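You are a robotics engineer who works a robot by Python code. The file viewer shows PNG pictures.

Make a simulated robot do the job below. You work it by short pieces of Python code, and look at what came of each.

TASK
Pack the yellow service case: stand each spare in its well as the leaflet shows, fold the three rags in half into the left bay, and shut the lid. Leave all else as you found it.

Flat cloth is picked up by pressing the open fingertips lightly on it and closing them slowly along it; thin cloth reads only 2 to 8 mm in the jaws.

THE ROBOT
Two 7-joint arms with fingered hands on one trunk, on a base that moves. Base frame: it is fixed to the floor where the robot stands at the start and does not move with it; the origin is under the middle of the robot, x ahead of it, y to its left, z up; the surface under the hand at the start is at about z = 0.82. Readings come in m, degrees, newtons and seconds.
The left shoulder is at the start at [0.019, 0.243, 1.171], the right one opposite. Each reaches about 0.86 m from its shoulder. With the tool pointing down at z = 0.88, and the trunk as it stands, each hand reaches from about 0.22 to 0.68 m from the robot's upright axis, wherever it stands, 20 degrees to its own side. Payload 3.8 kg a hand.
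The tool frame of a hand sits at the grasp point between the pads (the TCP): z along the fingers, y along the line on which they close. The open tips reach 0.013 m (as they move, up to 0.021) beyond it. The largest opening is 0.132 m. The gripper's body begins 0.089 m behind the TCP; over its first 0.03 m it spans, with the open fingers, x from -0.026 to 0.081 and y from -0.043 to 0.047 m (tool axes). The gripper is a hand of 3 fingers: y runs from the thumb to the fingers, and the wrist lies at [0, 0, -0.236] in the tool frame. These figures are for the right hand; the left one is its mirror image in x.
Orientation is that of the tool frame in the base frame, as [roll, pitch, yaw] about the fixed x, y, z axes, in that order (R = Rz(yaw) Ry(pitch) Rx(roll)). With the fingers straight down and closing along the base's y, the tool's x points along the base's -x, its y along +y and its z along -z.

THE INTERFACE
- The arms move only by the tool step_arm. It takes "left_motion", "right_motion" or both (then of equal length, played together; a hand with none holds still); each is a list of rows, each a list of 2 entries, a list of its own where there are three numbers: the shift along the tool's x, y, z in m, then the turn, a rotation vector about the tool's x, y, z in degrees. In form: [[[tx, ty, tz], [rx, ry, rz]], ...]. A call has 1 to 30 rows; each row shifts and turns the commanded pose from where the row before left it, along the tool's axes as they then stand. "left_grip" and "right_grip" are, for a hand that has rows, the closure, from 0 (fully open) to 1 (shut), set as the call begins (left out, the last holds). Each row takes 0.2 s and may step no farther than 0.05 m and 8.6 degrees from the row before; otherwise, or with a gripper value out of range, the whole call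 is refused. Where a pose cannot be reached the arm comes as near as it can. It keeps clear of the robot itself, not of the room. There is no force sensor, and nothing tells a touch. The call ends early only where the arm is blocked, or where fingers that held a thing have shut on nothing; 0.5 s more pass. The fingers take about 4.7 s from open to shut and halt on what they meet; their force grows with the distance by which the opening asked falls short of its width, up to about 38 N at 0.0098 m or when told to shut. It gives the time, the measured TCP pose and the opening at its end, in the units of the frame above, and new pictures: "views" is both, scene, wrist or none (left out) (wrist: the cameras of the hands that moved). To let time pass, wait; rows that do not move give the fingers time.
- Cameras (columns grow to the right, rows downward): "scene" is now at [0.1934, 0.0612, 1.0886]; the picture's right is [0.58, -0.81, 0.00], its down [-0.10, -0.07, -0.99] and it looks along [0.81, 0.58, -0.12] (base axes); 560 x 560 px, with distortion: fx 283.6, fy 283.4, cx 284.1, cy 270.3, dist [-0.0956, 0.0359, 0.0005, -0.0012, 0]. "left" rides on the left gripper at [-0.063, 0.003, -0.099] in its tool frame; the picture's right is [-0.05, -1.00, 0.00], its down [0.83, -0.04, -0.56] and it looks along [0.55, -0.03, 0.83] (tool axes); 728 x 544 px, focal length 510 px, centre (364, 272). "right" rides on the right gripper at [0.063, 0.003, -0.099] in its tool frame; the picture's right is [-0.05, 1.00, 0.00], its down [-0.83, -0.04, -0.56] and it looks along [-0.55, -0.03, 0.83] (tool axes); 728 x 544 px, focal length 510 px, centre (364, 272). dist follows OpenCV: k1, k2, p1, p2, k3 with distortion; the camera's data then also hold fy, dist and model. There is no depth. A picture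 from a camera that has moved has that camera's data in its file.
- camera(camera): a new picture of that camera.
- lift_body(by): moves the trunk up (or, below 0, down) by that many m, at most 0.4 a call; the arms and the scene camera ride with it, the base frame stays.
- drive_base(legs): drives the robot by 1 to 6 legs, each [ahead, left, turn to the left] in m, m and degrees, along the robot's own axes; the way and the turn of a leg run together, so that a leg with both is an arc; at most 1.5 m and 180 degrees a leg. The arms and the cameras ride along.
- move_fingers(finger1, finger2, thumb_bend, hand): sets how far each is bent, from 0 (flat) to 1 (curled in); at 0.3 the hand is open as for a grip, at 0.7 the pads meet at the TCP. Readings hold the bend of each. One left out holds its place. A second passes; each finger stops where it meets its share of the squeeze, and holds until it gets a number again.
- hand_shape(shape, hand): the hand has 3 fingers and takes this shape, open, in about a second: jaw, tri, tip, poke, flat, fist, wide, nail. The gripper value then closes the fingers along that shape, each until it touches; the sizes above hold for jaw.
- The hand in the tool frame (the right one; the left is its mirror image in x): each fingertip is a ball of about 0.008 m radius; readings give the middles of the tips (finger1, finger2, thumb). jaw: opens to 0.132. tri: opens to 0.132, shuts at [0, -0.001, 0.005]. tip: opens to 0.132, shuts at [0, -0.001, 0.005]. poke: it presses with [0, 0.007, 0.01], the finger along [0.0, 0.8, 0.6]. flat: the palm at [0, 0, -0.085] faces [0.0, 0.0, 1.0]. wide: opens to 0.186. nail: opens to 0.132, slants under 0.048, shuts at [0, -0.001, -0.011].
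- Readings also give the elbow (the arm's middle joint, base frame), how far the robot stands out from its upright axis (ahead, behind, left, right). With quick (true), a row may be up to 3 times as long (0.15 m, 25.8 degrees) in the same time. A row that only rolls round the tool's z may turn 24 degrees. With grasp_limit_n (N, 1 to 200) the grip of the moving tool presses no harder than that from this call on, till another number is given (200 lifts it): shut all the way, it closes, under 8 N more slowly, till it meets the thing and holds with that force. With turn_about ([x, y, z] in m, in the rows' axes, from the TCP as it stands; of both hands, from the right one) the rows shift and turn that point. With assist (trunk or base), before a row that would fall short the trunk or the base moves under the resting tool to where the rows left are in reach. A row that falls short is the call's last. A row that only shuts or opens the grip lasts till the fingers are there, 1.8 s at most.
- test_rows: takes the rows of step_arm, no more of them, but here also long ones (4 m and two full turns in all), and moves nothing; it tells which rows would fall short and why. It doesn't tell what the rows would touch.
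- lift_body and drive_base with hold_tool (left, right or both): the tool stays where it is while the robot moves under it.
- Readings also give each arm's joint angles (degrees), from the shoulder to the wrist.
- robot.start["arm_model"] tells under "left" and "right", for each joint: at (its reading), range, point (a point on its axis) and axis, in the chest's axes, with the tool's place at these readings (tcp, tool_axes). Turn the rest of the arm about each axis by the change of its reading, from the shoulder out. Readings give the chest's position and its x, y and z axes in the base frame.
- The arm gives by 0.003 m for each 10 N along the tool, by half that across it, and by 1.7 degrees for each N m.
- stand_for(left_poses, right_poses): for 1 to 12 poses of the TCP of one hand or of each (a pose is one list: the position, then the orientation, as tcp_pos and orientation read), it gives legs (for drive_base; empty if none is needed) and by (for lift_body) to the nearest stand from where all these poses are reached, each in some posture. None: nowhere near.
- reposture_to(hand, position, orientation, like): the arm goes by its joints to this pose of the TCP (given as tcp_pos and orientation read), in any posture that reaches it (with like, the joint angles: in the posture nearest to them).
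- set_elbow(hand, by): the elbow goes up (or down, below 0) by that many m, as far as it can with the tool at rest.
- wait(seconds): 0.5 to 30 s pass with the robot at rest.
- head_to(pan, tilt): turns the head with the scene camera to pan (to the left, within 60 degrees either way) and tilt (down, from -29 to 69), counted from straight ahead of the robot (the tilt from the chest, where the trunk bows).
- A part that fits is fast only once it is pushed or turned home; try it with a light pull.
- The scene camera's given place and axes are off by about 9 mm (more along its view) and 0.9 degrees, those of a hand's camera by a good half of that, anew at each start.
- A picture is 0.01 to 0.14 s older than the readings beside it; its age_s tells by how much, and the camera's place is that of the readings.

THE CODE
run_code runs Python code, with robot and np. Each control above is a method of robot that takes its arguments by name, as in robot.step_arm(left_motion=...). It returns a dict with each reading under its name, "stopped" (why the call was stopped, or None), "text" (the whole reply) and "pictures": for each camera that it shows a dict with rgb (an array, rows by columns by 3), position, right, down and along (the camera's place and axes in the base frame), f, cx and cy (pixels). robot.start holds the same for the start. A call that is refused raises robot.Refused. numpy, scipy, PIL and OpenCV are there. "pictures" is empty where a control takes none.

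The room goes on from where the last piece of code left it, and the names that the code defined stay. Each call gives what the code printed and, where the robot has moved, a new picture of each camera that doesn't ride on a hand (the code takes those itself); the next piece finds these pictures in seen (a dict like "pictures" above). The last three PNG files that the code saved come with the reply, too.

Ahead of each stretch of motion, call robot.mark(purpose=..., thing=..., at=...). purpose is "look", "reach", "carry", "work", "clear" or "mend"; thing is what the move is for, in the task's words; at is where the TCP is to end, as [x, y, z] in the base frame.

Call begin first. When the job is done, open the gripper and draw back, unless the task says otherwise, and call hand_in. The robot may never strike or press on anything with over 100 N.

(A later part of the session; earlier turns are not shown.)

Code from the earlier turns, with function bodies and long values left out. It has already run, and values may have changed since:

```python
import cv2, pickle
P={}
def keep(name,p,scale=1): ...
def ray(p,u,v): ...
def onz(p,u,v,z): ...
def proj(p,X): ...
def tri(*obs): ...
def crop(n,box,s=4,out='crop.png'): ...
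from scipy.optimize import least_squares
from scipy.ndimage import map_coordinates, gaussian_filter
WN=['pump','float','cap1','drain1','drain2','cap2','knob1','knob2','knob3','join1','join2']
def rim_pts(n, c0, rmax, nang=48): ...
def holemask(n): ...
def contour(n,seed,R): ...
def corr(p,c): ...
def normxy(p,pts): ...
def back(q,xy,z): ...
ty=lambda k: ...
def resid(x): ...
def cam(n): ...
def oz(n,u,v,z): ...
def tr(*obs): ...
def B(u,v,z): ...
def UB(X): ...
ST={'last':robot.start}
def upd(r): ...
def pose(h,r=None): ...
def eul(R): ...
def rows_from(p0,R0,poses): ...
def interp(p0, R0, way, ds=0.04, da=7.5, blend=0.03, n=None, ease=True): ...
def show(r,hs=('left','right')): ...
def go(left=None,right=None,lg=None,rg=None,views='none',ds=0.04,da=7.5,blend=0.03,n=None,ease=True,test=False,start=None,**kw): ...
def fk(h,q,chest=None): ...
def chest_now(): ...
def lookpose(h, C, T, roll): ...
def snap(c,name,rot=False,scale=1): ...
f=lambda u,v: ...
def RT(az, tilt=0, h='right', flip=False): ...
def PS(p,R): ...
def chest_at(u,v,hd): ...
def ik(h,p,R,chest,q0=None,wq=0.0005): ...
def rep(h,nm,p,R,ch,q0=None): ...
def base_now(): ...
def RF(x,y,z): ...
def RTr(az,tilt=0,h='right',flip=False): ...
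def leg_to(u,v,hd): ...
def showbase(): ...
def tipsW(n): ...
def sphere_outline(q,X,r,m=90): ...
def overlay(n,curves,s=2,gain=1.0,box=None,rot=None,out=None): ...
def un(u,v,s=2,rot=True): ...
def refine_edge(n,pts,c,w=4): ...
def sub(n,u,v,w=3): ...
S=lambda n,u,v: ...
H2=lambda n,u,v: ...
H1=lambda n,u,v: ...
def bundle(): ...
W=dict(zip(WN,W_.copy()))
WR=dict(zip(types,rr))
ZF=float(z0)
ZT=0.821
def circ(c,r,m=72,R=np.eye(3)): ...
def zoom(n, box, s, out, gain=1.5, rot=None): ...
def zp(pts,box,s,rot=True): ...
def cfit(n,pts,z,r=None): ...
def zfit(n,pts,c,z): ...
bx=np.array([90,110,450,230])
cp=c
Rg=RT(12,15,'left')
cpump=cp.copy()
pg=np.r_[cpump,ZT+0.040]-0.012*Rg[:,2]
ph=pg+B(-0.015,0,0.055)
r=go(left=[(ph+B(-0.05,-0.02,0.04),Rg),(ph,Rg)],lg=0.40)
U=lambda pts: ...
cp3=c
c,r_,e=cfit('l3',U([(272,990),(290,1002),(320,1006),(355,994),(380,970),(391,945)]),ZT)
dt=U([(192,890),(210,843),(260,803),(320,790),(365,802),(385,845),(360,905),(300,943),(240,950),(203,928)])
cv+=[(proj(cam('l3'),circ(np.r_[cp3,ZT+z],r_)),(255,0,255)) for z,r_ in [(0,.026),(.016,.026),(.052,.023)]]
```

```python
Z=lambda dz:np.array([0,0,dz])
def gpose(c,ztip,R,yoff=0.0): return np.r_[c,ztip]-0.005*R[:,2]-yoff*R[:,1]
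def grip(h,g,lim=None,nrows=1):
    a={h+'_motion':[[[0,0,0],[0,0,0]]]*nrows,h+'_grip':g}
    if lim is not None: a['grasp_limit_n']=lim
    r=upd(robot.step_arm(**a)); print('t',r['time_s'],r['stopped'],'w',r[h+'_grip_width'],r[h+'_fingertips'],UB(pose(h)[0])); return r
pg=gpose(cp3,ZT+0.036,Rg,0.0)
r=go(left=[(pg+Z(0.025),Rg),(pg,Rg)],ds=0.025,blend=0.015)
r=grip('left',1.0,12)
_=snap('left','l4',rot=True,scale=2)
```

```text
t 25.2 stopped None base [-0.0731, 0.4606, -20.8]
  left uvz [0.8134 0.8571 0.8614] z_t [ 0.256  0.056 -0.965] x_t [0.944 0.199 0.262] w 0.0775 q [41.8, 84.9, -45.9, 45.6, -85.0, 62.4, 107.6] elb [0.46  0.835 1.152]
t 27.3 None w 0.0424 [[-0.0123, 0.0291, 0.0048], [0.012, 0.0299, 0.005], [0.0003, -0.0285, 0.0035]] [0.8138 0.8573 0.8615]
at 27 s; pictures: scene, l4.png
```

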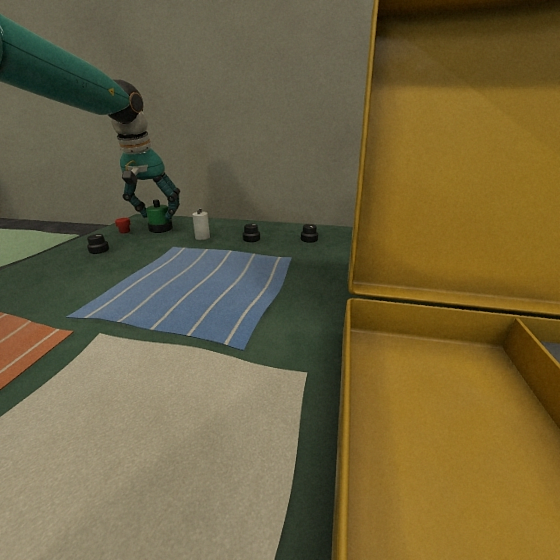

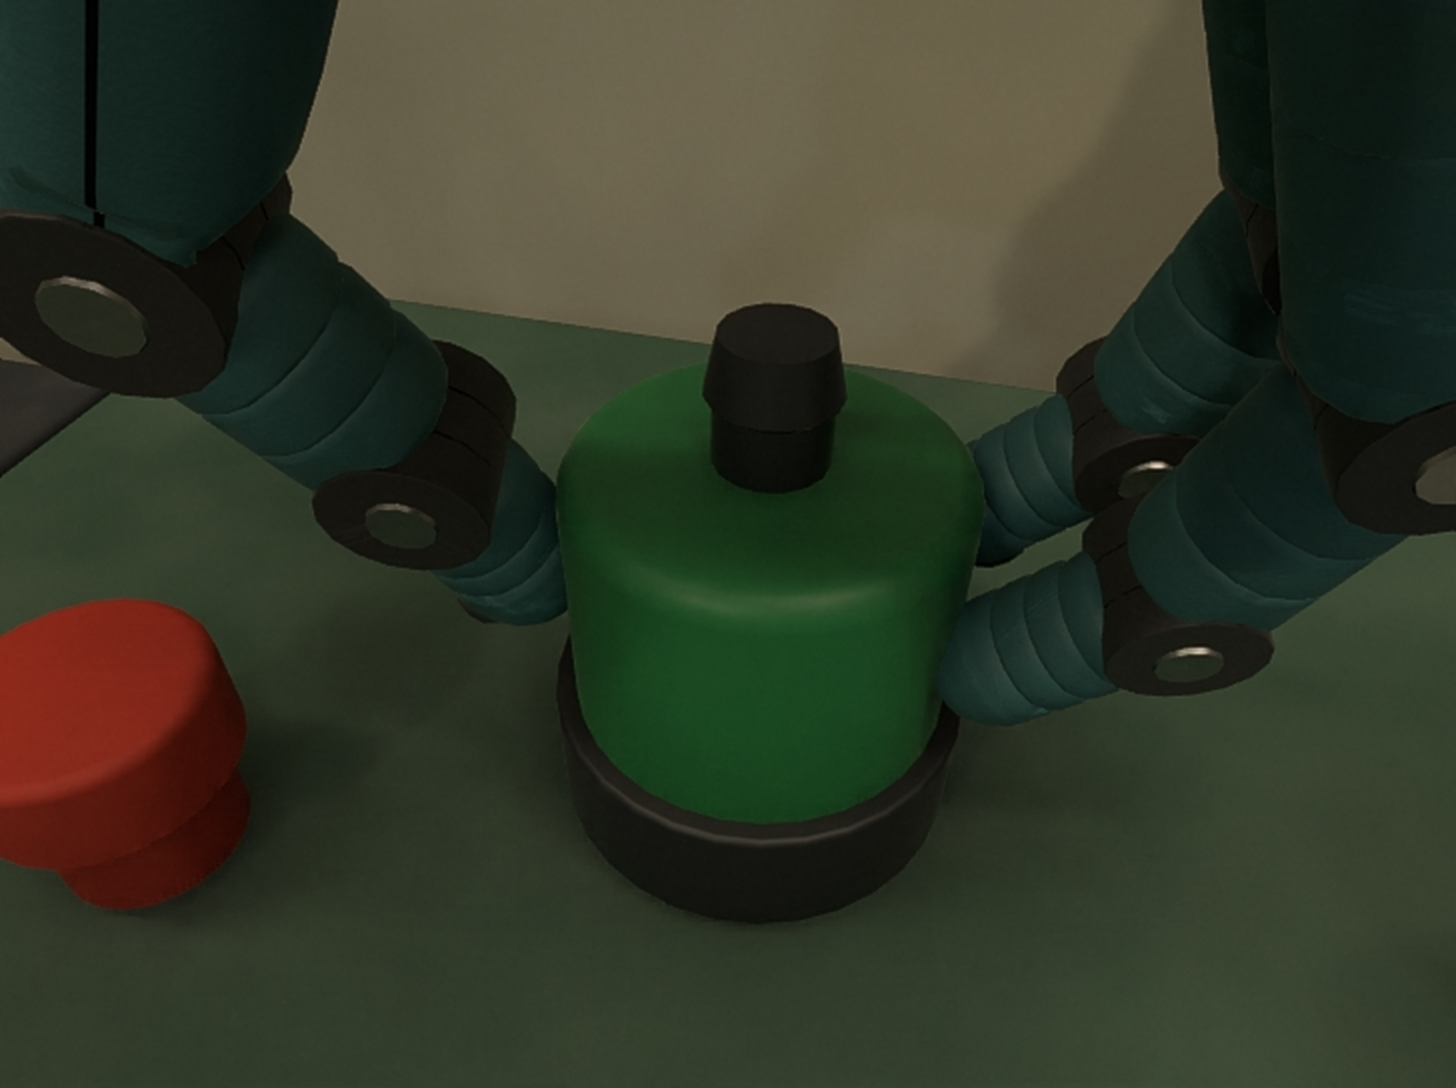

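```python
c,r_,e=cfit('l4',U([(577,812),(620,872),(690,910),(760,922),(840,906),(900,862),(935,805)]),ZT); print('pump',UB(np.r_[c,0]),r_,e)
HELD={}
def sethold(h,c,z=None):
    p,R=pose(h); HELD[h]=dict(o=R.T@(np.r_[c,ZT if z is None else z]-p),a=R.T@np.array([0,0,1.]))
    print('held',HELD[h])
def place_pose(h,well,zb,R): return np.r_[well,zb]-R@HELD[h]['o']
sethold('left',c)
Rw=RT(-45,15,'left'); pw=place_pose('left',W['pump'],ZF+0.014,Rw)
way=[(pg+Z(0.075),Rg),(B(0.50,0.62,0.97),RT(-15,15,'left')),(B(0.41,0.40,0.97),RT(-35,15,'left')),(pw+Z(0.05),Rw),(pw,Rw)]
t=go(left=way,test=True,ds=0.045)
if 'every row' in t['text']:
    robot.mark(purpose='carry',thing='pump',at=place_pose('left',W['pump'],0.83,Rw).tolist())
    r=go(left=way,ds=0.045,blend=0.04)
    _=snap('left','l5',rot=True,scale=2)
```

```text
pump [0.815  0.8572 0.    ] 0.02715218277972164 0.00026669297010403076
held {'o': array([-0.0095,  0.0004,  0.0394]), 'a': array([ 0.2622, -0.0017, -0.965 ])}
23 rows; left hand would fall short: row 14, 15, 16, 17, 20, 21, 22, 23 (row 14: joint 1, 7 at its end (1 is at the shoulder); short by 0.012 m and 1.0 degrees; another posture of the arm reaches the last pose; with assist the robot looks for a place from which the rows are in reach)
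left fingertips at the last pose, as now bent (base frame): [[0.37, 0.265, 0.891], [0.39, 0.252, 0.897], [0.41, 0.309, 0.895]]
at 27 s; pictures: scene
```

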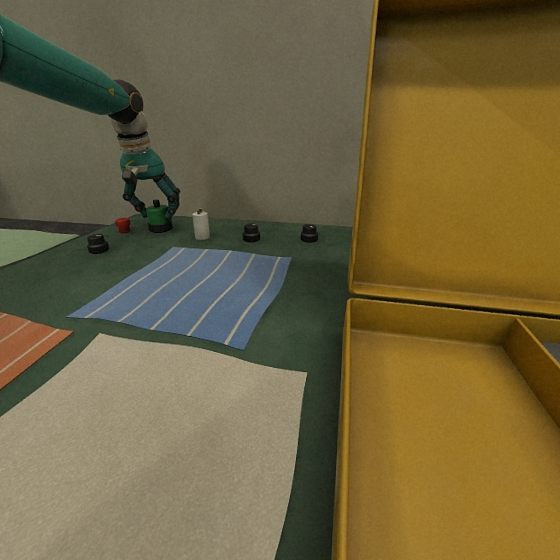

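```python
for a1,a2,a3 in [(-35,-60,-65),(-50,-75,-75),(-60,-85,-85)]:
    Rw=RT(a3,15,'left'); pw=place_pose('left',W['pump'],ZF+0.014,Rw)
    way=[(pg+Z(0.075),Rg),(B(0.57,0.62,0.96),RT(a1,15,'left')),(B(0.44,0.47,0.96),RT(a2,15,'left')),(pw+Z(0.05),Rw),(pw,Rw)]
    t=go(left=way,test=True,ds=0.045)
    pth=interp(*pose('left'),way,ds=.045); q=np.array(ST['last']['left_joint angles'])
    for i,(pp,RR) in enumerate(pth):
        q,e,ea,pts=ik('left',pp,RR,chest_now(),q)
        if i%4==0 or i==len(pth)-1: print(i,q.round(),UB(pts[3]).round(2))
```

```text
22 rows; every row is in reach
left fingertips at the last pose, as now bent (base frame): [[0.365, 0.274, 0.891], [0.379, 0.256, 0.897], [0.417, 0.302, 0.895]]
0 [ 43.  87. -46.  47. -85.  64. 108.] [0.46 0.84 1.16]
4 [ 34. 112. -47.  91. -75.  54. 115.] [0.4  0.88 1.28]
8 [ 35. 121. -44. 125. -81.  48. 121.] [0.37 0.88 1.32]
12 [  27.   68.   -3.  142. -103.  103.  130.] [0.44 0.83 1.07]
16 [  56.   42.  -31.  127. -116.  112.  135.] [0.49 0.64 1.03]
20 [  69.   24.  -44.   95. -127.  101.  126.] [0.47 0.51 1.04]
21 [  67.   24.  -45.   94. -129.   99.  126.] [0.46 0.52 1.03]
23 rows; every row is in reach
left fingertips at the last pose, as now bent (base frame): [[0.364, 0.28, 0.891], [0.374, 0.259, 0.897], [0.42, 0.298, 0.895]]
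0 [ 43.  87. -46.  47. -85.  64. 108.] [0.46 0.84 1.16]
4 [ 33. 111. -47.  88. -72.  54. 108.] [0.4  0.88 1.27]
8 [ 34. 121. -47. 118. -73.  45. 101.] [0.37 0.88 1.32]
12 [ 41. 108. -35. 138. -88.  60. 112.] [0.41 0.87 1.27]
16 [  58.   61.  -37.  133. -104.   96.  125.] [0.51 0.71 1.1 ]
20 [  75.   35.  -50.  101. -114.   95.  122.] [0.5  0.54 1.09]
22 [  73.   30.  -54.   94. -118.   90.  119.] [0.49 0.53 1.07]
24 rows; every row is in reach
left fingertips at the last pose, as now bent (base frame): [[0.363, 0.285, 0.891], [0.37, 0.262, 0.897], [0.422, 0.293, 0.895]]
0 [ 43.  87. -46.  47. -85.  64. 108.] [0.46 0.84 1.16]
4 [ 33. 109. -46.  84. -71.  55. 104.] [0.4  0.88 1.26]
8 [ 34. 120. -48. 111. -68.  46.  91.] [0.37 0.88 1.32]
12 [ 37. 116. -39. 132. -78.  51.  92.] [0.38 0.88 1.3 ]
16 [ 60.  78. -43. 138. -95.  81. 112.] [0.49 0.78 1.16]
20 [  77.   46.  -55.  110. -104.   88.  115.] [0.52 0.6  1.12]
23 [  78.   34.  -61.   93. -111.   82.  111.] [0.5  0.53 1.1 ]
at 27 s; pictures: scene
```

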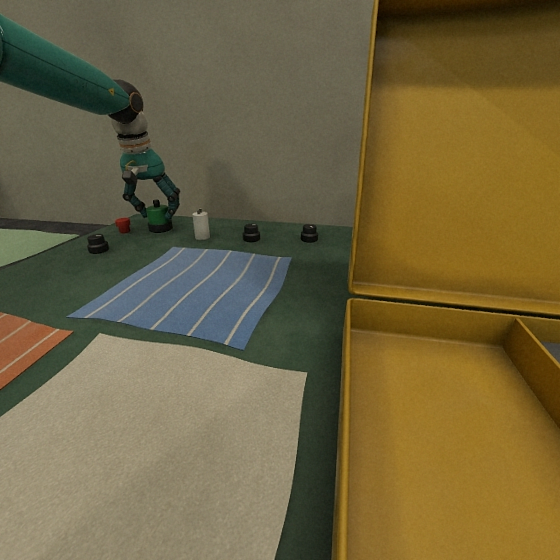

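```python
Rw=RT(-70,15,'left'); pw=place_pose('left',W['pump'],ZF+0.014,Rw)
way=[(pg+Z(0.075),Rg),(B(0.57,0.64,0.955),RT(-40,15,'left')),(B(0.43,0.48,0.955),RT(-68,15,'left')),(B(0.43,0.33,0.955),Rw),(pw+Z(0.04),Rw),(pw,Rw)]
t=go(left=way,test=True,ds=0.045)
if 'every row' in t['text']:
    robot.mark(purpose='carry',thing='pump',at=place_pose('left',W['pump'],0.83,Rw).tolist())
    r=go(left=way,ds=0.045,blend=0.035)
    r=upd(robot.head_to(pan=-5,tilt=30)); keep('s6',r['pictures']['scene'],2)
    _=snap('left','l5',rot=True,scale=2)
```

```text
22 rows; left hand would fall short: row 17, 18, 19, 20, 21, 22 (row 17: joint 1, 2 at its end (1 is at the shoulder); short by 0.013 m and 0.0 degrees; another posture of the arm reaches the last pose; with assist the robot looks for a place from which the rows are in reach)
left fingertips at the last pose, as now bent (base frame): [[0.365, 0.277, 0.891], [0.377, 0.257, 0.897], [0.419, 0.3, 0.895]]
at 27 s; pictures: scene
```

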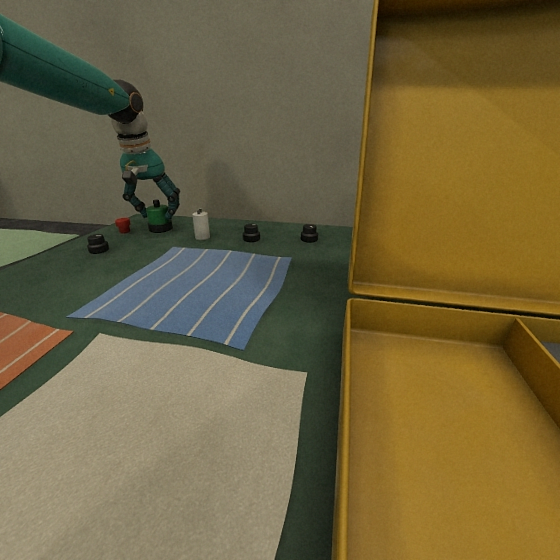

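```python
def tq(**k):
    import io,contextlib
    with contextlib.redirect_stdout(io.StringIO()): t=go(test=True,**k)
    return 'every row' in t['text'],t['text'].split('\n')[0][:170]
for z in (0.925,0.94):
  for (a1,a2,a3) in [(-30,-55,-60),(-35,-60,-65),(-42,-68,-70),(-50,-75,-75)]:
    for u2 in (0.425,0.44):
        Rw=RT(a3,15,'left'); pw=place_pose('left',W['pump'],ZF+0.014,Rw)
        way=[(pg+Z(0.07),Rg),(B(0.58,0.65,z),RT(a1,15,'left')),(B(u2,0.48,z),RT(a2,15,'left')),(B(u2,0.33,z),Rw),(pw+Z(0.025),Rw),(pw,Rw)]
        print(z,a3,u2,tq(left=way,ds=0.045,blend=0.035))
```

```text
0.925 -60 0.425 (False, 'left hand would fall short: row 17, 18, 19, 20, 21, 22 (row 17: joint 1, 2 at its end (1 is at the shoulder); short by 0.027 m and 1.0 degrees; another posture of the arm')
0.925 -60 0.44 (True, 'every row is in reach')
0.925 -65 0.425 (False, 'left hand would fall short: row 17, 18, 19, 20, 21, 22 (row 17: joint 1, 2 at its end (1 is at the shoulder); short by 0.023 m and 1.0 degrees; another posture of the arm')
0.925 -65 0.44 (True, 'every row is in reach')
0.925 -70 0.425 (False, 'left hand would fall short: row 17, 18, 19, 20, 21, 22 (row 17: joint 1, 2 at its end (1 is at the shoulder); short by 0.016 m and 0.0 degrees; another posture of the arm')
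0.925 -70 0.44 (True, 'every row is in reach')
0.925 -75 0.425 (True, 'every row is in reach')
0.925 -75 0.44 (True, 'every row is in reach')
0.94 -60 0.425 (False, 'left hand would fall short: row 17, 18, 19, 20, 21, 22 (row 17: joint 1, 2 at its end (1 is at the shoulder); short by 0.021 m and 1.0 degrees; another posture of the arm')
0.94 -60 0.44 (False, 'left hand would fall short: row 17, 18, 19, 20, 21, 22 (row 17: joint 1, 2 at its end (1 is at the shoulder); short by 0.017 m and 1.0 degrees; another posture of the arm')
0.94 -65 0.425 (False, 'left hand would fall short: row 17, 18, 19, 20, 21, 22 (row 17: joint 1, 2 at its end (1 is at the shoulder); short by 0.017 m and 1.0 degrees; another posture of the arm')
0.94 -65 0.44 (True, 'every row is in reach')
0.94 -70 0.425 (False, 'left hand would fall short: row 17, 18, 19, 20, 21, 22 (row 17: joint 1, 2 at its end (1 is at the shoulder); short by 0.011 m and 0.0 degrees; another posture of the arm')
0.94 -70 0.44 (True, 'every row is in reach')
0.94 -75 0.425 (True, 'every row is in reach')
0.94 -75 0.44 (True, 'every row is in reach')
at 27 s; pictures: scene
```

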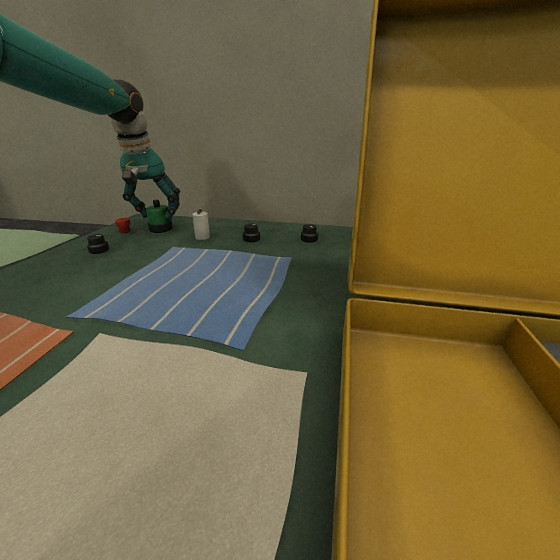

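```python
def intool(n,u,v,x):
    h='left' if n[0]=='l' else 'right'; p,R=pose(h,P[n]['state']); o,d=ray(cam(n),*un(u,v)); o=R.T@(o-p); d=R.T@d
    return o+d*(x-o[0])/d[0]
for n,pts in [('l4',[(400,525,-.009),(315,510,-.009),(92,315,-.011),(1190,662,-.021),(1272,650,-.021),(1450,475,-.023)]),('l3',[(260,515,-.009),(170,490,-.009),(1338,656,-.021),(1428,637,-.021)])]:
    print(n,[intool(n,*a).round(4) for a in pts])
print('back wall top inner/outer',UB(oz('l1',*un(500,297,1),0.868)),UB(oz('l1',*un(500,292,1),0.868)),'lid rim',UB(oz('l1',*un(500,283,1),0.874)))
```

```text
l4 [array([-0.009 , -0.0376, -0.0162]), array([-0.009 , -0.0458, -0.0185]), array([-0.011 , -0.0532, -0.047 ]), array([-0.021 ,  0.0422, -0.0141]), array([-0.021 ,  0.0488, -0.017 ]), array([-0.023 ,  0.0476, -0.0467])]
l3 [array([-0.009 , -0.0517, -0.0177]), array([-0.009 , -0.0593, -0.0216]), array([-0.021 ,  0.0552, -0.0166]), array([-0.021 ,  0.0614, -0.0208])]
back wall top inner/outer [0.5074 0.3172 0.868 ] [0.5116 0.3176 0.868 ] lid rim [0.515  0.3191 0.874 ]
at 27 s; pictures: none, as the robot has not moved
```

```python
Rw=RT(-75,15,'left'); pw=place_pose('left',W['pump'],ZF+0.014,Rw); z=0.93
way=[(pg+Z(0.07),Rg),(B(0.58,0.65,z),RT(-50,15,'left')),(B(0.445,0.48,z),Rw),(B(0.445,0.33,z),Rw),(pw+Z(0.028),Rw),(pw,Rw)]
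ok,tx=tq(left=way,ds=0.045,blend=0.035); print(tx)
if ok:
    robot.mark(purpose='carry',thing='pump',at=place_pose('left',W['pump'],0.83,Rw).tolist())
    r=go(left=way,ds=0.045,blend=0.035)
    _=snap('left','l5',rot=True,scale=2)
```

```text
every row is in reach
t 32.4 stopped None base [-0.0731, 0.4606, -20.8]
  left uvz [0.4518 0.181  0.8986] z_t [ 0.065 -0.256 -0.965] x_t [ 0.25  -0.932  0.264] w 0.0421 q [75.3, 32.2, -56.9, 94.5, -115.8, 86.8, 120.9] elb [0.493 0.532 1.084]
at 32 s; pictures: scene, l5.png
```

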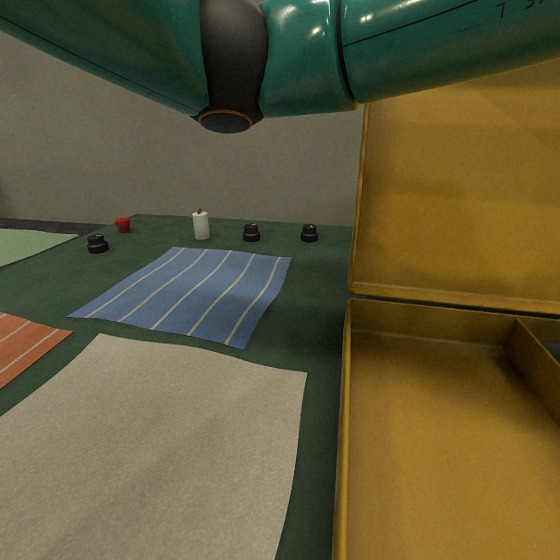

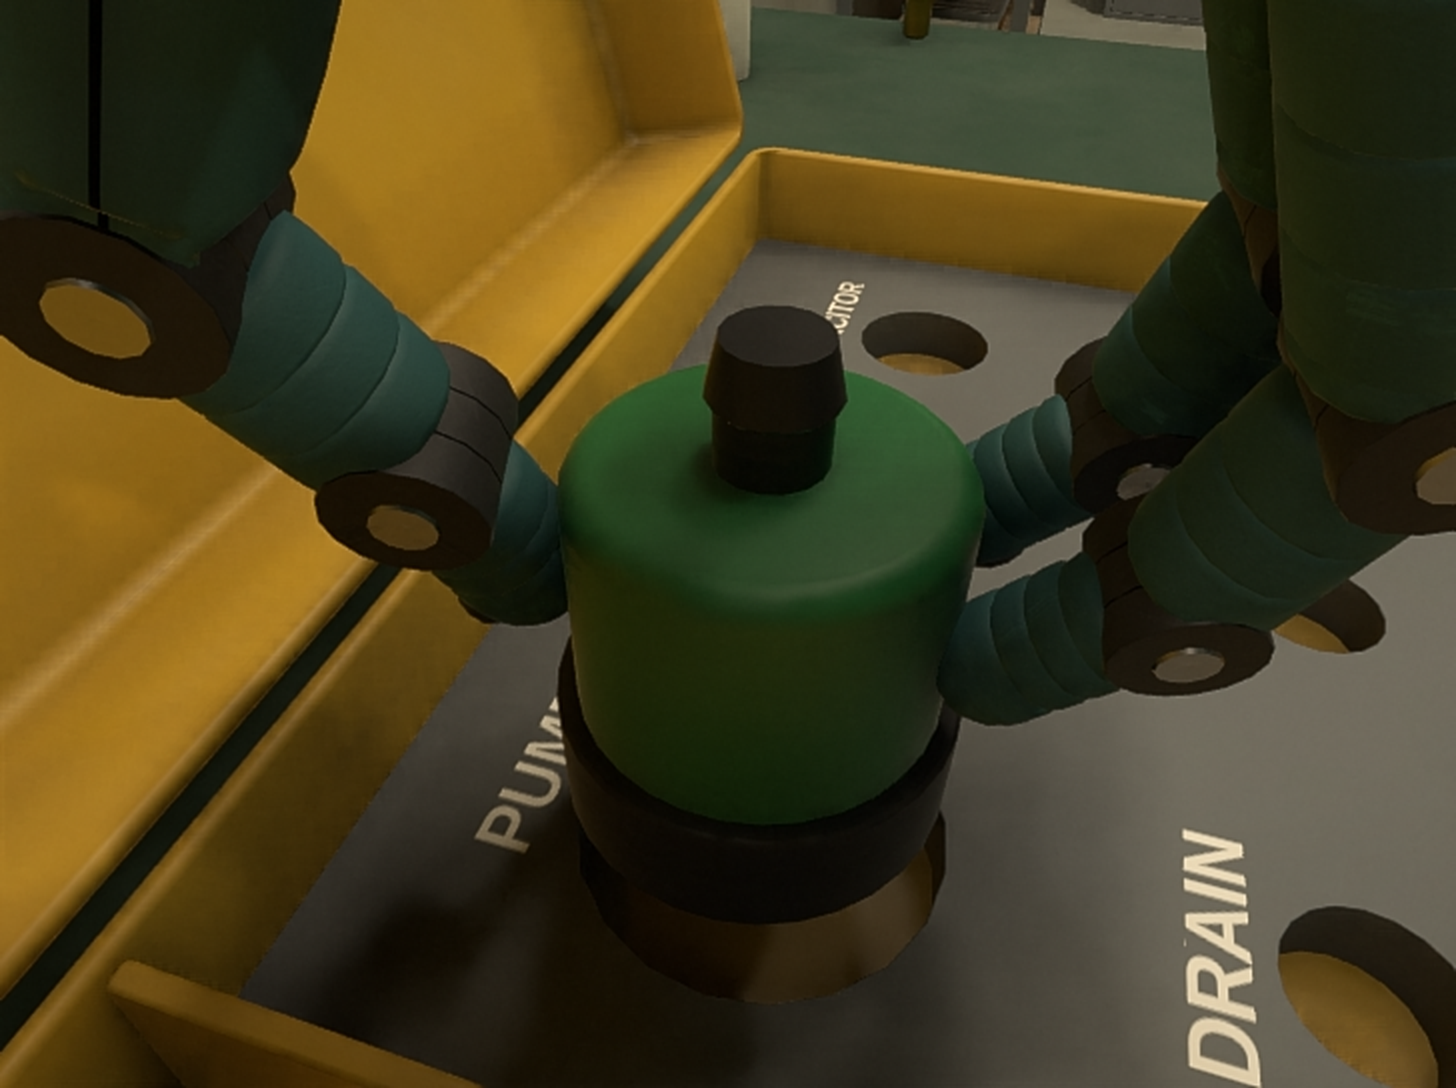

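```python
def hand_mask(n):
    img=gaussian_filter(P[n]['rgb'].astype(float),(1.2,1.2,0)); R_,G_,B_=img[...,0],img[...,1],img[...,2]
    return img
def fit_wells(n,d0=(0,0,0),wells=None,occl=(),wins=(14,8,4,3),target=None,dbg=True,sz=0.003):
    q=cam(n); img=gaussian_filter(P[n]['rgb'].astype(float),(0.9,0.9,0)); LB=np.log(img[...,2]+6); d=np.array(d0,float)
    msk=np.zeros(LB.shape,np.uint8)
    for poly in occl: cv2.fillPoly(msk,[np.round(U(poly)).astype(np.int32)],1)
    for w in wins:
        obs=[]
        for k in (wells or WN):
            c=np.r_[W[k],ZF]+d; r_=WR[ty(k)]
            if (c-q['position'])@q['along']<0.04: continue
            a=proj(q,circ(c,r_,48)); b=proj(q,circ(c,r_+0.001,48)); tg=np.roll(a,-1,0)-np.roll(a,1,0); nr=np.c_[tg[:,1],-tg[:,0]]; nr/=np.linalg.norm(nr,axis=1)[:,None]; nr*=np.sign(((b-a)*nr).sum(1))[:,None]
            for a_,n_ in zip(a,nr):
                if not(6<a_[0]<LB.shape[1]-7 and 6<a_[1]<LB.shape[0]-7) or msk[int(a_[1]),int(a_[0])]: continue
                t=np.arange(-w-2,w+2.01,.25); pr=map_coordinates(LB,[a_[1]+t*n_[1],a_[0]+t*n_[0]],order=1,mode='nearest')
                g=pr[12:]-pr[:-12]; i=np.argmax(g); tt=t[6:-6][i]
                if g[i]<0.13 or i in(0,len(g)-1): continue
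                o=a_+(tt+3)*n_; col=img[int(np.clip(round(o[1]),0,LB.shape[0]-1)),int(np.clip(round(o[0]),0,LB.shape[1]-1))]
                if not(0.55<col[2]/col[0]<1.02 and 0.8<col[1]/col[0]<1.06): continue
                # edge place from the linear picture
                pl=map_coordinates(img[...,2],[a_[1]+t*n_[1],a_[0]+t*n_[0]],order=1,mode='nearest'); gl=pl[8:]-pl[:-8]; tl=t[4:-4]; m_=np.abs(tl-tt)<=1.5
                wg=np.clip(gl[m_]-0.6*gl[m_].max(),0,None); tt=(wg@tl[m_])/max(wg.sum(),1e-9)
                obs.append((k,a_+tt*n_))
        xy=normxy(q,[o[1] for o in obs]); Cc=np.array([W[o[0]] for o in obs]); Rr=np.array([WR[ty(o[0])] for o in obs]); wt=np.array([1.0 if target in(None,o[0]) else 0.5 for o in obs])
        def f(x):
            X=back(q,xy,ZF+x[2]); L=np.linalg.norm(X-q['position'],axis=1)
            return np.r_[(np.linalg.norm(X[:,:2]-Cc-x[:2],axis=1)-Rr)/(0.0004*L/0.15)*wt,x[2]/sz]
        s=least_squares(f,d,x_scale=.001,loss='cauchy'); d=s.x
    inl=np.abs(s.fun[:-1])<1.5
    print(n,'shift uvz mm',(UB(d)*1000).round(1),{k:int(sum(1 for o,i in zip(obs,inl) if o[0]==k and i)) for k in WN if any(o[0]==k for o in obs)})
    cv=[(proj(q,circ(np.r_[W[k],ZF]+d,WR[ty(k)],48)),(0,255,255)) for k in (wells or WN) if (np.r_[W[k],ZF]-q['position'])@q['along']>0.04]+[(np.array([o[1] for o,i in zip(obs,inl) if i]),(255,0,0))]
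    return d,cv
def held_curves(n,h,model):
    p,R=pose(h,P[n]['state']); o=p+R@HELD[h]['o']; a=R@HELD[h]['a']; e1=np.cross(a,[1,0,0]); e1/=np.linalg.norm(e1); Rr=np.c_[e1,np.cross(a,e1),a]
    print('held bottom',UB(o),'lean',np.degrees(np.arccos(a[2])).round(1))
    return [(proj(cam(n),circ(o+a*z,r_,48,Rr)),(255,0,255)) for z,r_ in model]
d,cv=fit_wells('l5',wells=['pump','cap1','drain1','drain2'],occl=[[(540,300),(1000,300),(965,790),(900,870),(760,930),(620,875),(560,790)]],target='pump')
_=overlay('l5',cv+held_curves('l5','left',[(0,.0271),(.069,.0069)]),gain=1.9)
```

```text
l5 shift uvz mm [-1.3  2.1 -2.3] {'pump': 6, 'drain1': 28, 'drain2': 24}
held bottom [0.4517 0.1796 0.8581] lean 0.3
at 32 s; pictures: ov_l5.png
```

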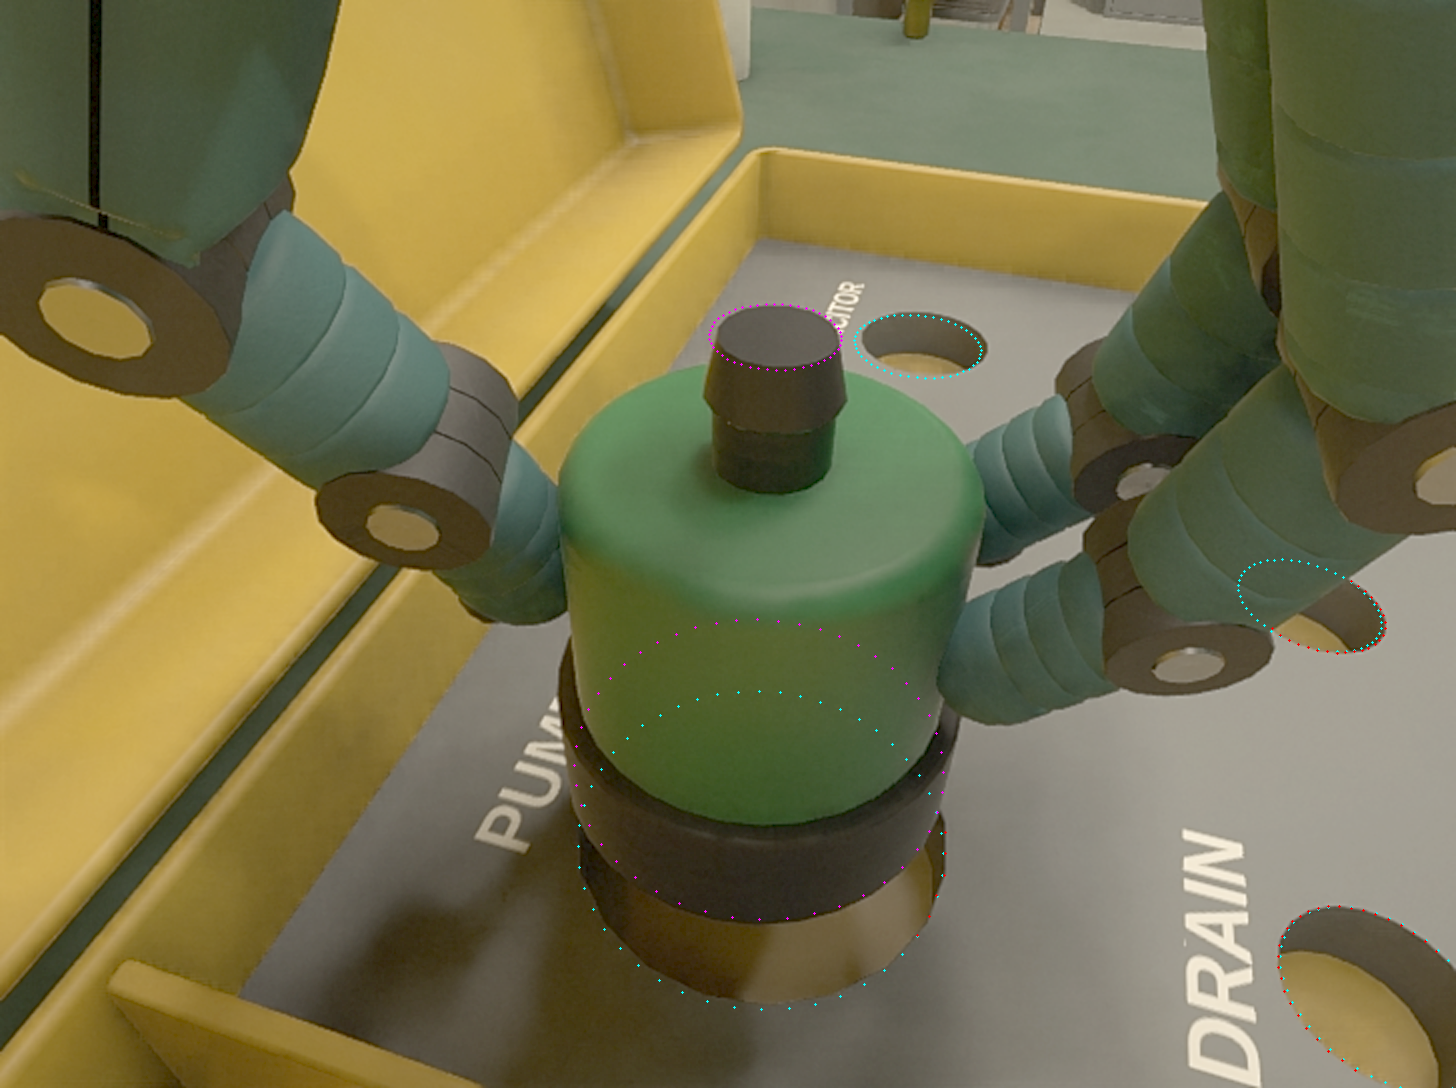

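```python
pts=U([(580,860),(597,912),(640,962),(700,992),(760,1002),(830,993),(890,962),(930,912),(945,860)])
pts=refine_edge('l5',pts,np.array(un(762,850)),2)
for dz in (0,-0.001,-0.002,-0.003):
    c,r_,e=cfit('l5',pts,ZF+dz); print(dz,UB(np.r_[c,0]),r_,e)
pts=refine_edge('l5',U([(862,343),(880,320),(920,312),(965,322),(987,348),(970,368),(930,375),(885,365)]),np.array(un(925,343)),2)
for dz in (0,-0.001,-0.002,-0.003):
    c,r_,e=cfit('l5',pts,ZF+dz); print('cap1',dz,UB(np.r_[c,0]),r_,e)
```

```text
0 [0.4501 0.1813 0.    ] 0.028591380349204762 0.0001682451523387675
-0.001 [0.4503 0.1806 0.    ] 0.028798912159005666 0.0001694663650294928
-0.002 [0.4504 0.1799 0.    ] 0.029006443968775143 0.0001706875777053654
-0.003 [0.4506 0.1793 0.    ] 0.029213975778476096 0.00017190879033799136
cap1 0 [0.4486 0.0223 0.    ] 0.016907812182141657 0.00010789005424959378
cap1 -0.001 [0.4487 0.0205 0.    ] 0.017030538293690566 0.00010867317573123175
cap1 -0.002 [0.4488 0.0187 0.    ] 0.017153264405236193 0.00010945629727304035
cap1 -0.003 [0.449  0.0169 0.    ] 0.017275990516778816 0.00011023941885802274
at 32 s; pictures: none, as the robot has not moved
```

```python
c,r_,e=cfit('l5',U([(1279,965),(1295,922),(1340,906),(1400,924),(1445,962),(1300,1025),(1350,1067)]),ZF-0.0015); print(UB(np.r_[c,0]),r_,e)
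print('floor',zfit('l5',U([(1290,952),(1340,958),(1390,990),(1425,1030),(1440,1075)]),c,0.828))
def insert(h,wuv,zb,zrim,R=None):
    p0,R0=pose(h); R=R0 if R is None else R
    w=B(wuv[0],wuv[1],0)[:2]
    p1=place_pose(h,w,zrim+0.005,R); p2=place_pose(h,w,zb,R)
    n2=max(2,int(np.ceil((p1[2]-p2[2])/0.006)))
    ps=[((p0+p1)/2*[0,0,1]+(p0*0.15+p1*0.85)*[1,1,0],R),(p1,R)]+[(p1+(p2-p1)*(i+1)/n2,R) for i in range(n2)]
    r=upd(robot.step_arm(**{h+'_motion':rows_from(p0,R0,ps)})); show(r,(h,))
    p,R1=pose(h); print('want',UB(p2),'bottom at',UB(p+R1@HELD[h]['o'])); return r
r=insert('left',(0.4504,0.1804),0.8285,ZF)
_=snap('left','l6',rot=True,scale=2)
```

```text
[0.361  0.1814 0.    ] 0.013072004668198543 0.00040480310922839935
floor (np.float64(0.006259047696908215), np.float64(0.013236552926227493), np.float64(0.00015328441907334553))
t 33.9 stopped None base [-0.0731, 0.4606, -20.8]
  left uvz [0.4502 0.1811 0.8696] z_t [ 0.065 -0.249 -0.966] x_t [ 0.25  -0.933  0.257] w 0.0421 q [73.2, 31.2, -58.6, 93.2, -118.1, 84.5, 120.4] elb [0.488 0.533 1.07 ]
want [0.4506 0.1817 0.869 ] bottom at [0.45   0.18   0.8291]
at 34 s; pictures: scene, l6.png
```

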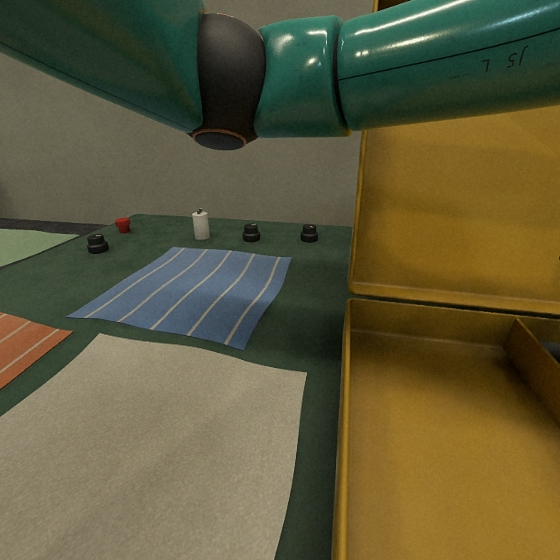

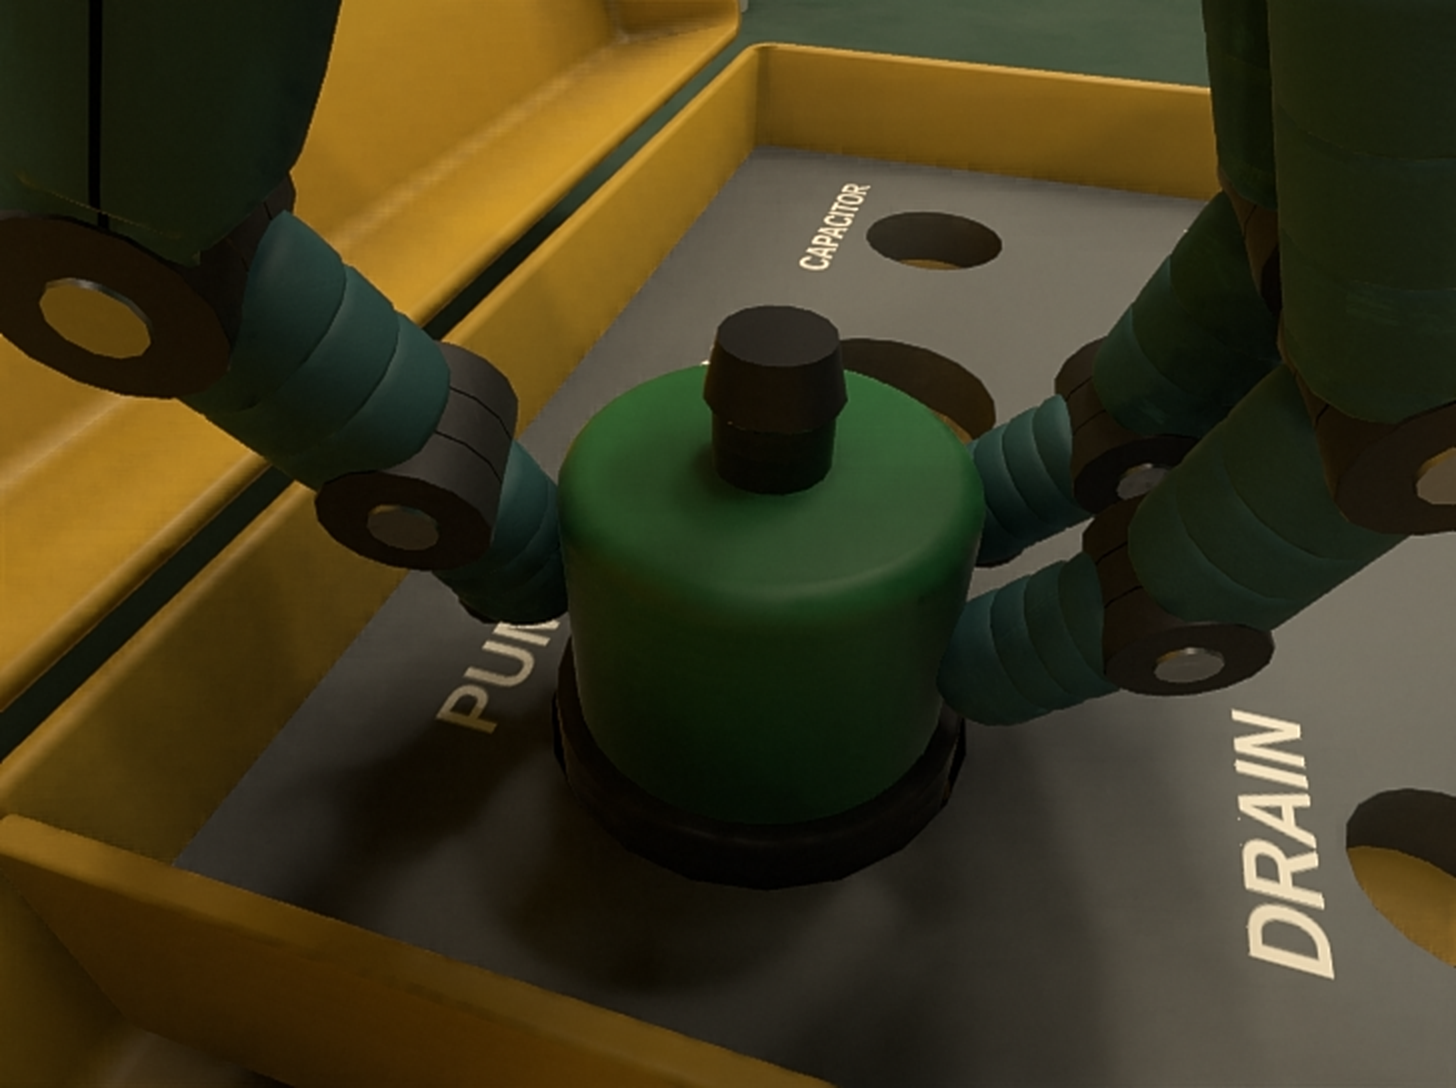

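```python
def release(h,g,dz=0.0):
    p,R=pose(h)
    if dz: upd(robot.step_arm(**{h+'_motion':rows_from(p,R,[(p+Z(dz),R)])}))
    return grip(h,g)
robot.mark(purpose='clear',thing='pump',at=(pose('left')[0]+Z(0.06)).tolist())
p,R=pose('left')
r=upd(robot.step_arm(left_motion=rows_from(p,R,[(p+Z(-0.002),R)])+[[[0,0,0],[0,0,0]]]*3,left_grip=0.57)); print(r['left_grip_width'],r['stopped'])
_=snap('left','l7',rot=True,scale=1)
ccap=B(0.7775,0.7275,0)[:2]
Rg=RT(0,8,'left'); pg=gpose(ccap,ZT+0.041,Rg); ph=pg+B(-0.012,0,0.05)
p,R=pose('left')
way=[(p+Z(0.065),R),(B(0.445,0.33,0.935),R),(B(0.445,0.48,0.935),R),(B(0.60,0.63,0.935),RT(-40,12,'left')),(ph,Rg)]
print(tq(left=way,ds=0.045,blend=0.03))
```

```text
0.0556 None
(True, 'every row is in reach')
at 35 s; pictures: scene, l7.png
```

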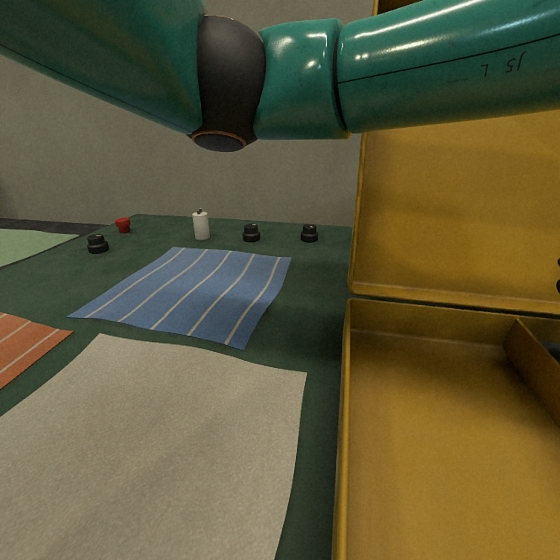

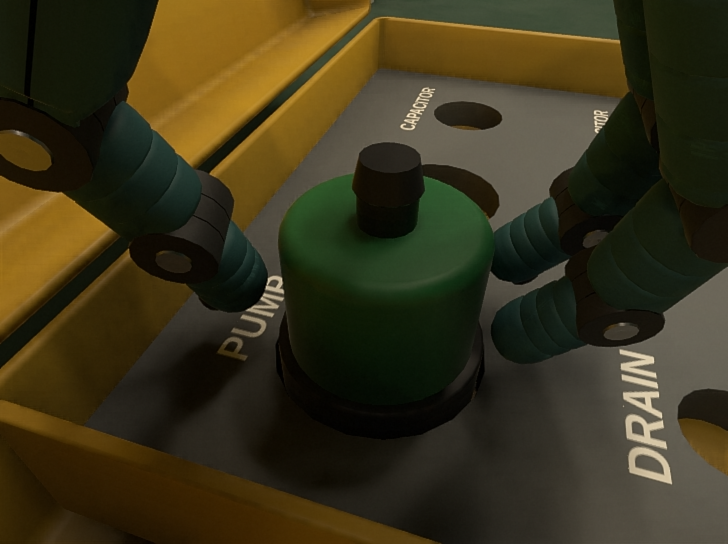

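```python
robot.mark(purpose='reach',thing='capacitor',at=pg.tolist())
r=go(left=way,ds=0.045,blend=0.03)
_=snap('left','l8',rot=True,scale=1)
MOD=dict(cap=[(0,.0158),(.053,.0158)],knob=[(0,.0185),(.012,.0185),(.028,.014)],drain=[(0,.0118),(.017,.016),(.0285,.016)])
def model_curves(n,c,model,z0=None): return [(proj(cam(n),circ(np.r_[c,(ZT if z0 is None else z0)+z],r_,48)),(255,0,255)) for z,r_ in model]
_=overlay('l8',model_curves('l8',ccap,MOD['cap']),gain=1.3)
```

```text
t 39.2 stopped None base [-0.0731, 0.4606, -20.8]
  left uvz [0.765  0.7272 0.9156] z_t [ 0.136 -0.003 -0.991] x_t [0.991 0.002 0.136] w 0.0559 q [43.9, 88.7, -38.5, 70.3, -90.1, 77.2, 118.6] elb [0.458 0.841 1.178]
at 39 s; pictures: scene, l8.png, ov_l8.png
```

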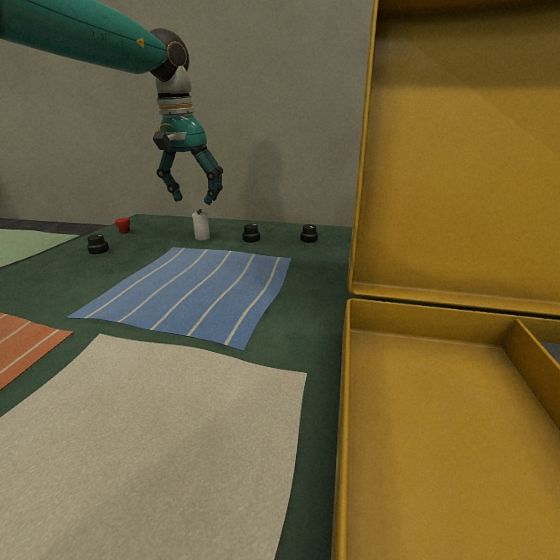

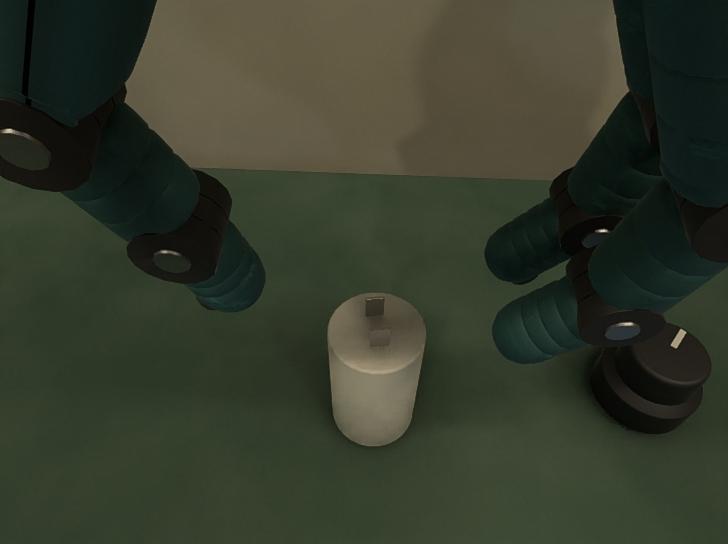

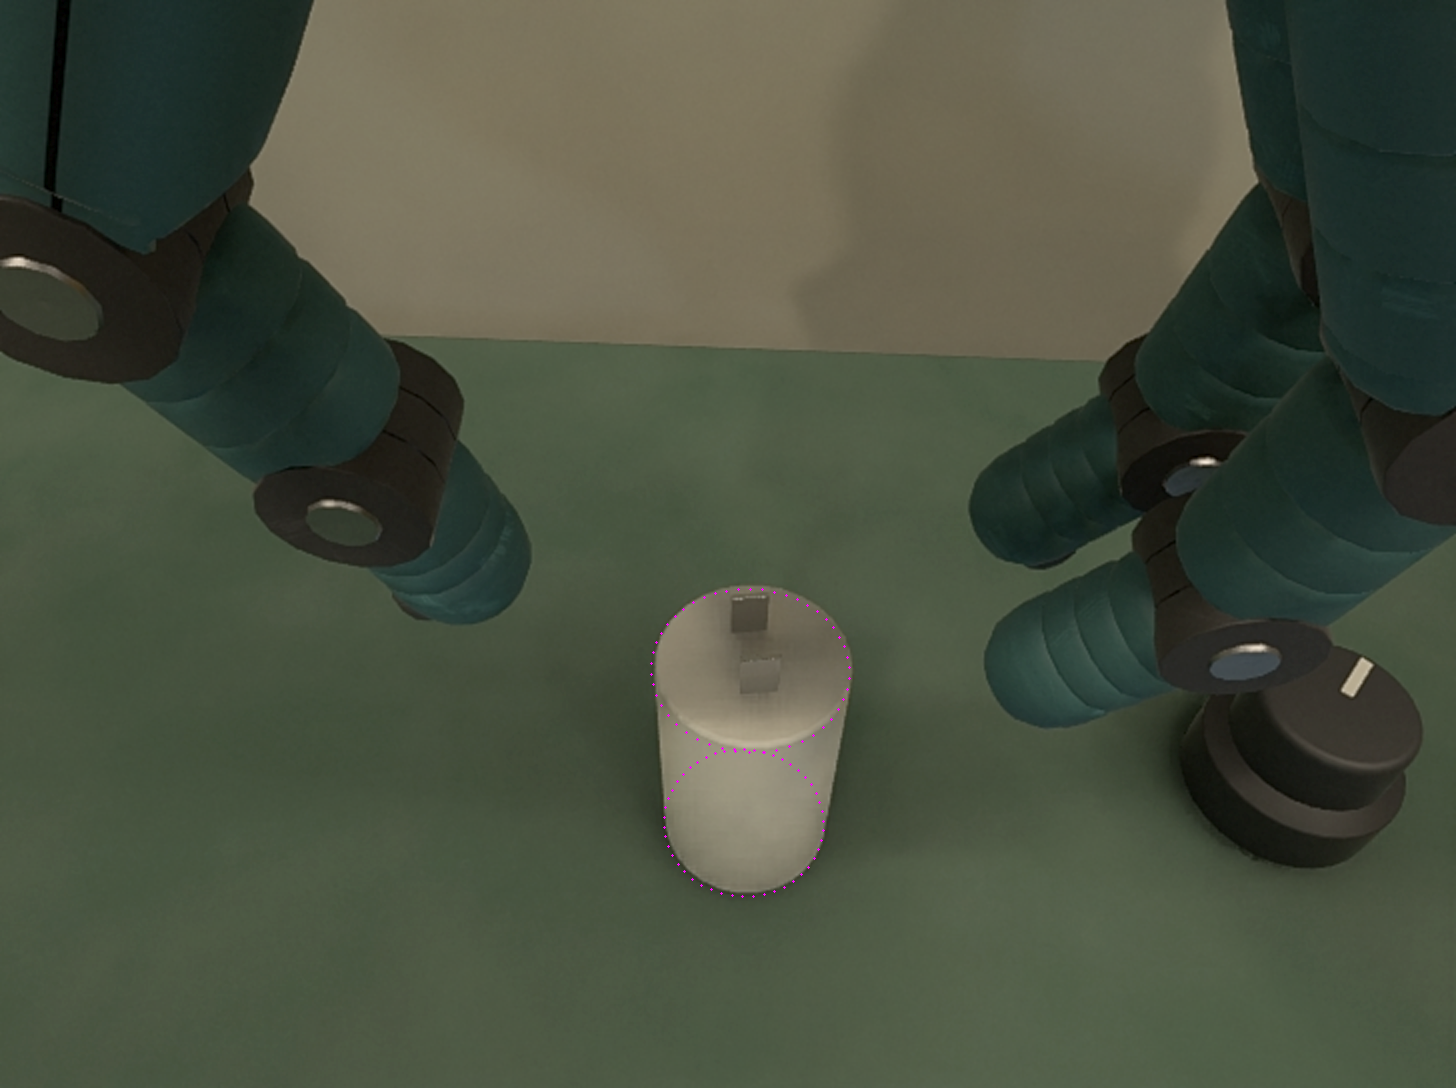

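```python
ccap=B(0.7782,0.7273,0)[:2]
pg=gpose(ccap,ZT+0.040,Rg,0.0005)
r=go(left=[(pg+Z(0.025),Rg),(pg,Rg)],ds=0.025,blend=0.012)
r=grip('left',1.0,10)
_=snap('left','l9',rot=True,scale=2)
```

```text
t 40.5 stopped None base [-0.0731, 0.4606, -20.8]
  left uvz [0.7776 0.728  0.8656] z_t [ 0.144  0.002 -0.99 ] x_t [0.99  0.    0.144] w 0.0559 q [43.4, 83.0, -40.4, 64.5, -93.2, 72.9, 116.4] elb [0.466 0.828 1.149]
t 42.4 None w 0.0252 [[-0.0115, 0.0209, 0.005], [0.0112, 0.0211, 0.0057], [-0.0003, -0.0204, 0.0046]] [0.7777 0.7279 0.8655]
at 42 s; pictures: scene, l9.png
```

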